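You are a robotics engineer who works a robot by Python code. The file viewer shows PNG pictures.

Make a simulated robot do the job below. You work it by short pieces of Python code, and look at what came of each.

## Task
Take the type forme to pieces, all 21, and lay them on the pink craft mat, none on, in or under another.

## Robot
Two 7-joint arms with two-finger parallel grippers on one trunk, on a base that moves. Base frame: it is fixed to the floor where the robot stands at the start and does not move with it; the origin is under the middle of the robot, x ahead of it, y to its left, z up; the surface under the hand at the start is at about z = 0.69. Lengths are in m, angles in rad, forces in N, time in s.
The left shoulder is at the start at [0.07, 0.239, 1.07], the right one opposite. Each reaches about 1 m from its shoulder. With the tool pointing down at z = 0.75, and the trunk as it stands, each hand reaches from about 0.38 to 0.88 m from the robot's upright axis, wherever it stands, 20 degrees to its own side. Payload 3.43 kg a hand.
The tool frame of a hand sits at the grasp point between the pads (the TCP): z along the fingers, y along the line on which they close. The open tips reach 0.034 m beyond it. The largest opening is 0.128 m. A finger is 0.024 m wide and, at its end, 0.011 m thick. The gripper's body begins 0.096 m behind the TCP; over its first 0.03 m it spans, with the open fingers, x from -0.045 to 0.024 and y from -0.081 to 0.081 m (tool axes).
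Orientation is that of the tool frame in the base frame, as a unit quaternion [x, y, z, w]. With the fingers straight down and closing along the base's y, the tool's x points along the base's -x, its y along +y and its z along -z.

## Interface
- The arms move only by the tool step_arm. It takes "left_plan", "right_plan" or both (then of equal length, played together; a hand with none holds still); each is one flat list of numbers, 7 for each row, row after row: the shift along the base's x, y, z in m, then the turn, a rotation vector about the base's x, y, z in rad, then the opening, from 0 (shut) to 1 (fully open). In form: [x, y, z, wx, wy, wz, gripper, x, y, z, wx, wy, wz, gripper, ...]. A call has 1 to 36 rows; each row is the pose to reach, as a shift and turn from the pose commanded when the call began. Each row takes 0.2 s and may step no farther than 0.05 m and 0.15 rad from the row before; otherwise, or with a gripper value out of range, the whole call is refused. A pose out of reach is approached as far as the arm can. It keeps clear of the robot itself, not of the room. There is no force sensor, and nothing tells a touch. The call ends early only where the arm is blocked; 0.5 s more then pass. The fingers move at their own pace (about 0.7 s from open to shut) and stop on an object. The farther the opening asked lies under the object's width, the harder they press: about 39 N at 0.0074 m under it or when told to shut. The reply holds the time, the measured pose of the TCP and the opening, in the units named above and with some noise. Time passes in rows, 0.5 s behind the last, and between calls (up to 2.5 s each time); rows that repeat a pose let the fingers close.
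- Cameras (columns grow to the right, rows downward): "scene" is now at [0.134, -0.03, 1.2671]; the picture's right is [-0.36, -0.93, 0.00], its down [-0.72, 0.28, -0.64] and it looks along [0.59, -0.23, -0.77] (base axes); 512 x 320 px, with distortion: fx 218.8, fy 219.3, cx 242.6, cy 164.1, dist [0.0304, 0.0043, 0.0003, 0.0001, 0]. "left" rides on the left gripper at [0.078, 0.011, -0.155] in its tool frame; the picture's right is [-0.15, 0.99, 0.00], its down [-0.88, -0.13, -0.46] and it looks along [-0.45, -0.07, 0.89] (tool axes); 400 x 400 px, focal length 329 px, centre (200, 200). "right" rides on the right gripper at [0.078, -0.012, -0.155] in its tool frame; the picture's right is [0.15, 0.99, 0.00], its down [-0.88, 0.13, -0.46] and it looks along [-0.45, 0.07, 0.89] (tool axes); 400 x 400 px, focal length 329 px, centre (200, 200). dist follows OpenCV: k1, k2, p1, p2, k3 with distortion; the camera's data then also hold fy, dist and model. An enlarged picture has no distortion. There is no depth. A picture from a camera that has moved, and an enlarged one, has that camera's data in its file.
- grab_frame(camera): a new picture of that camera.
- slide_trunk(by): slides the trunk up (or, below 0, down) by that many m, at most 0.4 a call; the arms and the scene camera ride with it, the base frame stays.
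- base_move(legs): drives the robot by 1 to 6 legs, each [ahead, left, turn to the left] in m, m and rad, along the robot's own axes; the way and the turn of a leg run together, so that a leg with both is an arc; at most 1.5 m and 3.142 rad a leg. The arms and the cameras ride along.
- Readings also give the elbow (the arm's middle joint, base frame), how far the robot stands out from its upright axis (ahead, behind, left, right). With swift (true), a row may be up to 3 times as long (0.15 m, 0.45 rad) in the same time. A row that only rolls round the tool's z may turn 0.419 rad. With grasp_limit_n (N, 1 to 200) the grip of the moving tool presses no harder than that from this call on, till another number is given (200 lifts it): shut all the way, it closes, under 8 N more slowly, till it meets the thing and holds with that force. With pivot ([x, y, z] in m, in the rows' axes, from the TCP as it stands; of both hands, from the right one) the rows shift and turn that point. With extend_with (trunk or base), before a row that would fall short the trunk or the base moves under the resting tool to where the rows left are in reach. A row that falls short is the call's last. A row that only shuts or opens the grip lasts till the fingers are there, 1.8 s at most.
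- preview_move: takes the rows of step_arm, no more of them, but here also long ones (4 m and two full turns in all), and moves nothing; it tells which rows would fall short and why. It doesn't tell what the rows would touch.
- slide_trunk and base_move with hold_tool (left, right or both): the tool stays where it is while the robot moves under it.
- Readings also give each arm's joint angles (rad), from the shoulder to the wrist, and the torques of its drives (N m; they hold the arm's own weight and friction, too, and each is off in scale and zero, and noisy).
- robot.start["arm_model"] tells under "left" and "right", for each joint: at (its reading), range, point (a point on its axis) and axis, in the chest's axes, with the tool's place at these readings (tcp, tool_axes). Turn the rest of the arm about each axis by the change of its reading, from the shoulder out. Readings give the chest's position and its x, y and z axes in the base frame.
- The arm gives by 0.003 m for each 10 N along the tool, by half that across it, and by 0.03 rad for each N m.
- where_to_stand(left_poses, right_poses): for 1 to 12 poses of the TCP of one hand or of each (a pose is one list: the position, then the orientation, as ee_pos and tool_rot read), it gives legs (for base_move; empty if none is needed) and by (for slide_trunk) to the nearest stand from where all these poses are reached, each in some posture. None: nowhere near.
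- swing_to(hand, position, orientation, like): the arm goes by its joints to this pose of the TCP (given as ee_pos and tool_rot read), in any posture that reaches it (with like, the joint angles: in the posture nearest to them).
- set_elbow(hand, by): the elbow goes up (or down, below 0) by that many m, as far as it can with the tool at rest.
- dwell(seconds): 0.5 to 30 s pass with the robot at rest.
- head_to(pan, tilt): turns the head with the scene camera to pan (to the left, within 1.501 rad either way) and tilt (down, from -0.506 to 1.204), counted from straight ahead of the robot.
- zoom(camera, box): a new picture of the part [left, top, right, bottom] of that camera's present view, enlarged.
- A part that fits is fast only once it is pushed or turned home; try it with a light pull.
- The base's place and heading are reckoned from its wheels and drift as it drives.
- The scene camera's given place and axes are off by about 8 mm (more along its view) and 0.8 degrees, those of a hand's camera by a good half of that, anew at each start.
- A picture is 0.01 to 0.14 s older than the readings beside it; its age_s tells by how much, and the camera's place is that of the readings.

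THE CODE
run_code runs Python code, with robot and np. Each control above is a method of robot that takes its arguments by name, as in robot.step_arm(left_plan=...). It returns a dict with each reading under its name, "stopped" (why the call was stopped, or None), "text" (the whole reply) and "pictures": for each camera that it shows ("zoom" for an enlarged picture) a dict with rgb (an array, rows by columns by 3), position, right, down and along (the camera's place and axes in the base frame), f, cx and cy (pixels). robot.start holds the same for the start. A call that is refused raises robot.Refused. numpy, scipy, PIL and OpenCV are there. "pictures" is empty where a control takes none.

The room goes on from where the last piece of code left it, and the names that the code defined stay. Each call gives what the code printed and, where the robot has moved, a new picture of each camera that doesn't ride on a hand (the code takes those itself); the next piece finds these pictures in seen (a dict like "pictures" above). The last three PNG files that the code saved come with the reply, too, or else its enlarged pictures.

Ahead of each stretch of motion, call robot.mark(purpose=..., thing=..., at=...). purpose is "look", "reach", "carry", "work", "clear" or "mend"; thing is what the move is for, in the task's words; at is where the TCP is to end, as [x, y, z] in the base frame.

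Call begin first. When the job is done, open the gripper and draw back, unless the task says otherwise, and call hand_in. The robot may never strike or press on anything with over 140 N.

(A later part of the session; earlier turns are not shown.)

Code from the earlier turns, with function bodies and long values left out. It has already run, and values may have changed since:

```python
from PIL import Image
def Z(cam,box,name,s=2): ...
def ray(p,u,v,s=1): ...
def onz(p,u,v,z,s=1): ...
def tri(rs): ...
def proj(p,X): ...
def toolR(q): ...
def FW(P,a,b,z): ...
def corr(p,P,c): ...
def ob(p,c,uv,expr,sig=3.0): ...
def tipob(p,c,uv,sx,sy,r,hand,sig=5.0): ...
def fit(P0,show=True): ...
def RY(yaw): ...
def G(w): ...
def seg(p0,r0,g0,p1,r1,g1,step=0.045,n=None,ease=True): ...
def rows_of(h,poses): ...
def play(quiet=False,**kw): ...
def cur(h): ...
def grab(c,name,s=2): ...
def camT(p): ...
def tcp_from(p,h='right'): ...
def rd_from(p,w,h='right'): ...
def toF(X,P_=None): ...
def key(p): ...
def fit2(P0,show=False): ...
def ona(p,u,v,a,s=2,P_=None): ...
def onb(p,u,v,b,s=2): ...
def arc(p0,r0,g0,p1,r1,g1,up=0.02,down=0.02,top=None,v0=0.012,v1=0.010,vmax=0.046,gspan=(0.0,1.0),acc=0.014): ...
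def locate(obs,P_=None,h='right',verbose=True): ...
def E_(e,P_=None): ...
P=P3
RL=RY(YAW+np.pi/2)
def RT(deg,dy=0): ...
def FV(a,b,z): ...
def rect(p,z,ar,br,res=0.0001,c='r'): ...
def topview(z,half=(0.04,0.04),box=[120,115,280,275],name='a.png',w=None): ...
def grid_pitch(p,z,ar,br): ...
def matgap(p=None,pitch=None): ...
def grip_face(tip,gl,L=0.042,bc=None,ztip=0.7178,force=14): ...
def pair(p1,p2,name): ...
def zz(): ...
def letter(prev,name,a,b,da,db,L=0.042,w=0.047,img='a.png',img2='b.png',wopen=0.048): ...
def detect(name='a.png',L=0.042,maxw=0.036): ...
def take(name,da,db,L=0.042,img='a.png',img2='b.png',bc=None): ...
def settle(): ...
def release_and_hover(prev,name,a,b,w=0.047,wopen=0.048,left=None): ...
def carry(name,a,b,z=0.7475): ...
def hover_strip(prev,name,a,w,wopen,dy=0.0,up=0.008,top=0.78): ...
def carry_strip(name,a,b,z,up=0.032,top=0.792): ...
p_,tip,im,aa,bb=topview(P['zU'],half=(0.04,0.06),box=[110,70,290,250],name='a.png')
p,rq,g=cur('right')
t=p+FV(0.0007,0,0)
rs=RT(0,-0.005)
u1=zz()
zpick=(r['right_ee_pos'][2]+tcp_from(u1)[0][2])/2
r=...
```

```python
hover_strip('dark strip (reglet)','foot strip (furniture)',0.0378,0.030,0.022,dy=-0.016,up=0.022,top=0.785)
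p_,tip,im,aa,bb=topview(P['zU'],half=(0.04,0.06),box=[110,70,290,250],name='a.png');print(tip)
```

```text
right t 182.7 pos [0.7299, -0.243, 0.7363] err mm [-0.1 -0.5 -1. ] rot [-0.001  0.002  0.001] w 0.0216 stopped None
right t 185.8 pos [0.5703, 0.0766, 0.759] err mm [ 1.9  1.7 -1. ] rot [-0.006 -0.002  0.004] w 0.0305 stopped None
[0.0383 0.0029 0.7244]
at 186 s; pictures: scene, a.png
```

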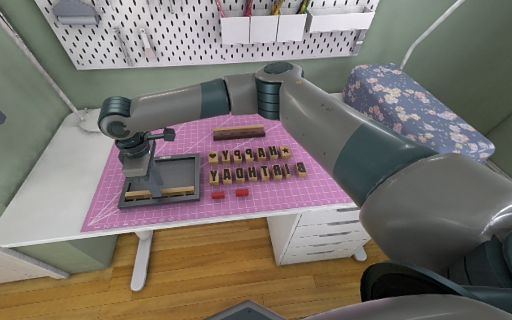

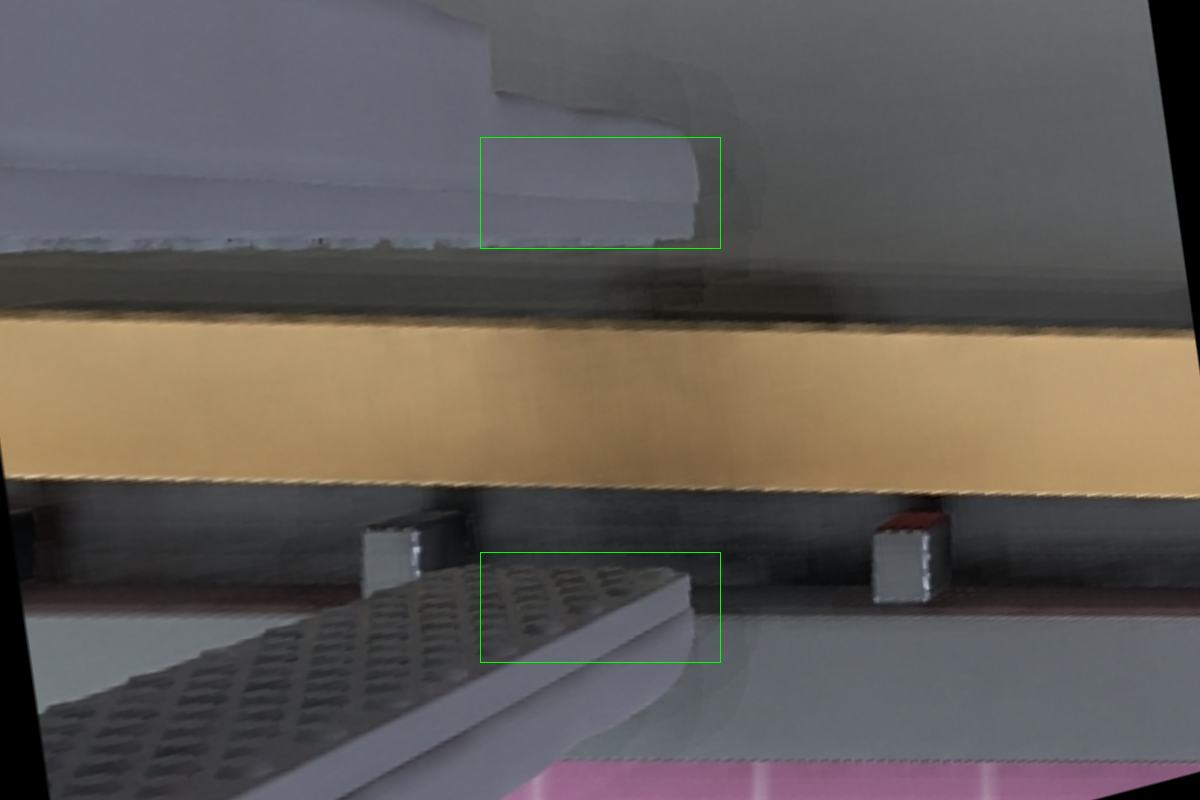

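```python
p,rq,g=cur('right')
t=p+FV(-0.0005,-0.001,0);t[2]=0.7466;rs=RT(0,-0.018)
r=play(right=[(t+[0,0,0.006],rs,g),(t+[0,0,0.001],rs,g),(t,rs,g),(t,rs,G(0.008))],grasp_limit_n=25)
u1=zz();zpick=(r['right_ee_pos'][2]+tcp_from(u1)[0][2])/2;print(zpick)
if 0.013<r['right_width']<0.017 and zpick<0.748:
    r=carry_strip('foot strip (furniture)',0.229,-0.27,zpick-0.0052,top=0.795)
    print(np.array(matgap()),r['right_joint torques'])
pair(u1,zz(),'a.png')
s2=Z('scene',[110,110,320,220],'b.png')
```

```text
right t 187.7 pos [0.5687, 0.0751, 0.7463] err mm [ 1.   1.  -0.3] rot [-0.001  0.004  0.001] w 0.0149 stopped None
0.7463371232153405
right t 191.5 pos [0.6903, -0.2317, 0.7411] err mm [ 0.1  1.  -0. ] rot [-0.002 -0.004  0.001] w 0.0149 stopped None
[0.0252 0.0135 0.0132] [28.31, 2.45, 8.41, 2.36, -0.46, -0.26, -0.23]
2.46 times; it has an f, cx and cy of its own (320, 512, 3) {'position': array([ 0.134 , -0.0295,  1.2962]), 'right': array([-0.3602, -0.9329,  0.0021]), 'down': array([-0.7196,  0.2764, -0.637 ]), 'along': array([ 0.5937, -0.2309, -0.7708]), 'f': 538.2, 'cx': 322.3, 'cy': 157.8, 'age_s': 0.023}
at 192 s; pictures: scene, a.png, b.png
```

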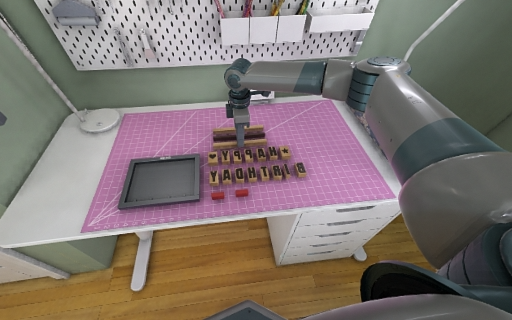

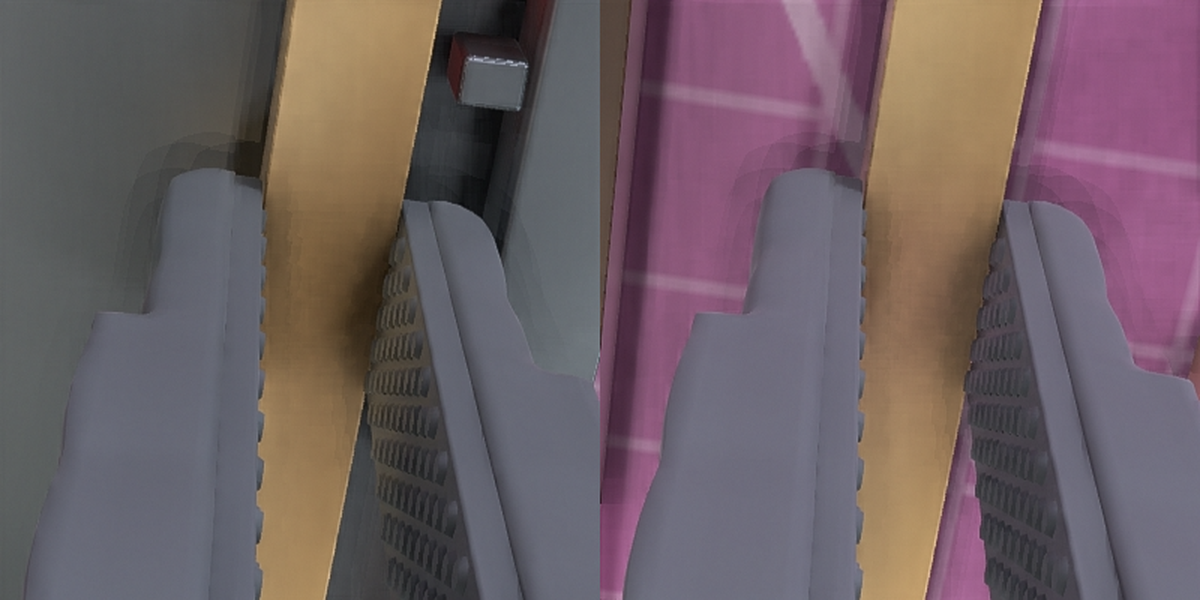

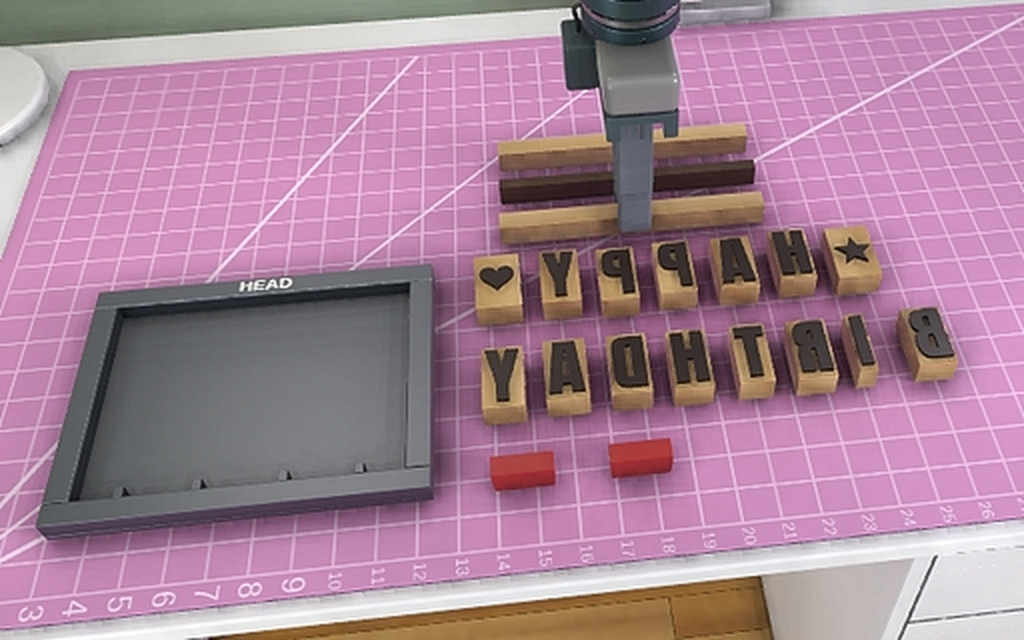

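```python
p,rq,g=cur('right')
t=p+[0,0,-0.0008]
play(right=[(t,rq,g)])
home=np.array([0.62,-0.36,0.93])
robot.mark(purpose='clear',thing='foot strip (furniture)',at=home.tolist())
play(right=[(t,rq,G(0.027))])
poses=[(t+[0,0,0.010],rq,G(0.027)),(t+[0,0,0.028],rq,G(0.027))]+seg(t+[0,0,0.028],rq,G(0.027),home,rq,1.0,step=0.048)
r=play(right=poses,grasp_limit_n=200)
s2=Z('scene',[110,110,320,220],'a.png')
s3=robot.zoom(camera='scene',box=[105,105,325,225])['pictures']['zoom']
im,aa,bb=rect(s3,P['zM']+0.018,(-0.07,0.36),(-0.52,0.15),res=0.0005,c='s');Image.fromarray(im).save('b.png')
s4=Z('scene',[114,150,210,214],'c.png')
```

```text
right t 192.0 pos [0.6894, -0.2342, 0.7402] err mm [-0.8 -1.5 -0.1] rot [-0.002 -0.004  0.001] w 0.0149 stopped None
right t 192.6 pos [0.6891, -0.2343, 0.7401] err mm [-1.1 -1.6 -0.2] rot [-0.003 -0.002  0.001] w 0.027 stopped None
right t 195.7 pos [0.6176, -0.3585, 0.9292] err mm [-2.4  1.5 -0.8] rot [ 0.003 -0.     0.003] w 0.1282 stopped None
2.46 times; it has an f, cx and cy of its own (320, 512, 3) {'position': array([ 0.1334, -0.0301,  1.2963]), 'right': array([-0.3601, -0.9329,  0.0015]), 'down': array([-0.7193,  0.2767, -0.6373]), 'along': array([ 0.5941, -0.2306, -0.7706]), 'f': 538.2, 'cx': 322.3, 'cy': 157.8, 'age_s': 0.027}
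5.02 times; it has an f, cx and cy of its own (320, 512, 3) {'position': array([ 0.1334, -0.0301,  1.2963]), 'right': array([-0.3601, -0.9329,  0.0015]), 'down': array([-0.7193,  0.2767, -0.6373]), 'along': array([ 0.5941, -0.2306, -0.7706]), 'f': 1098.2, 'cx': 656.7, 'cy': 70.5, 'age_s': 0.027}
at 196 s; pictures: scene, a.png, b.png, c.png
```

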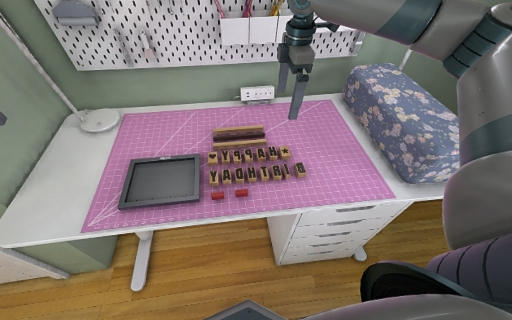

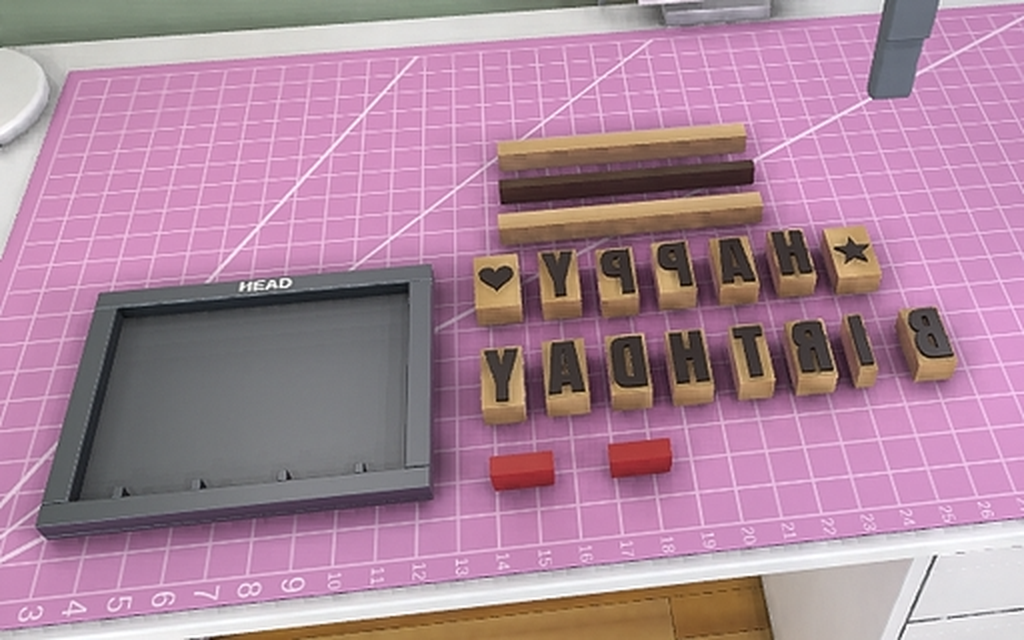

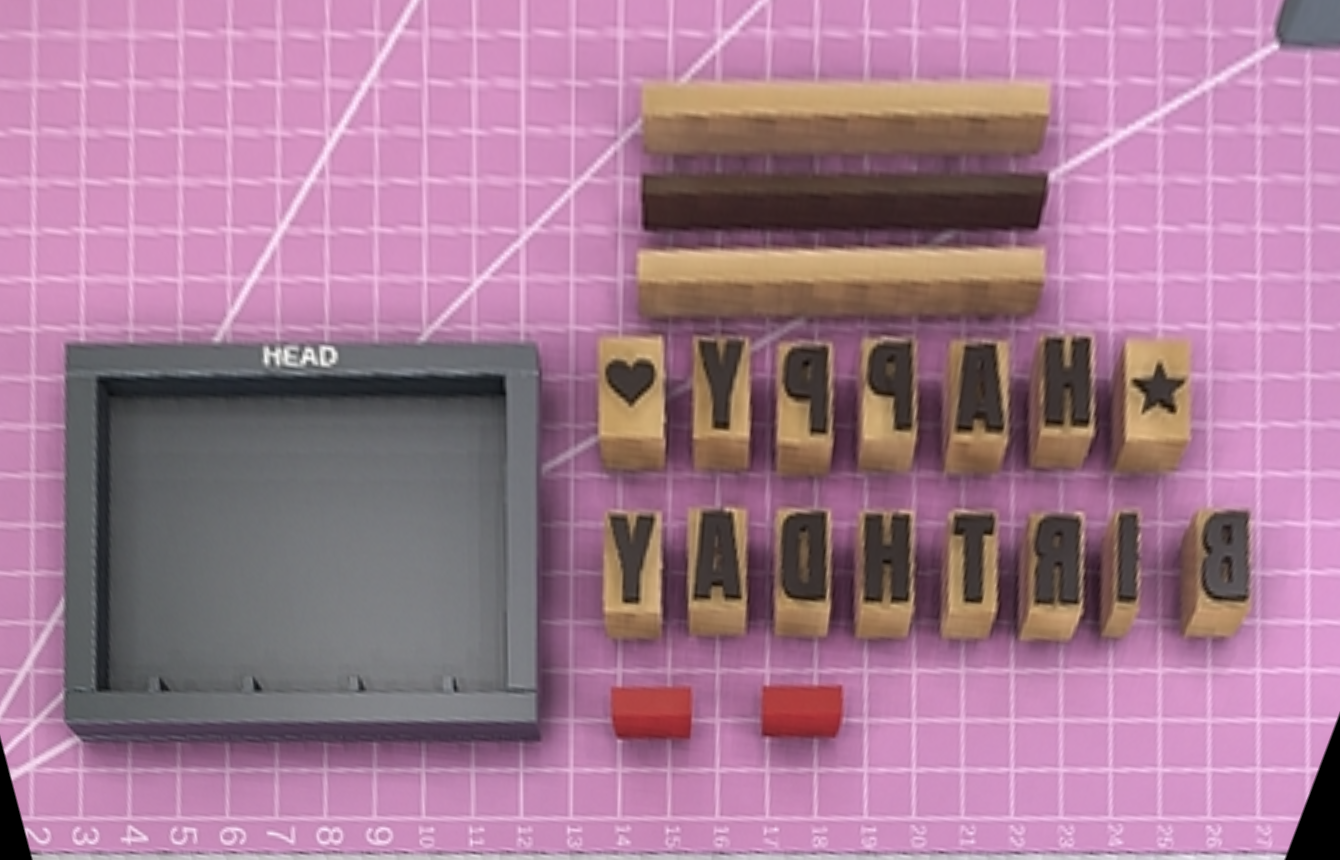

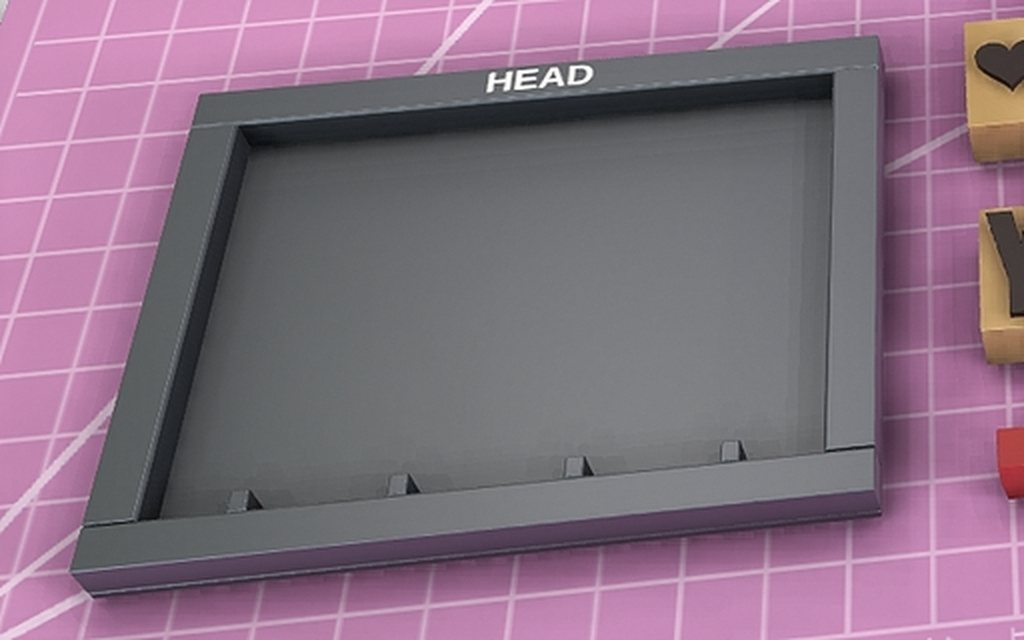

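Request:
hand_in()

```text
Handed in.
```

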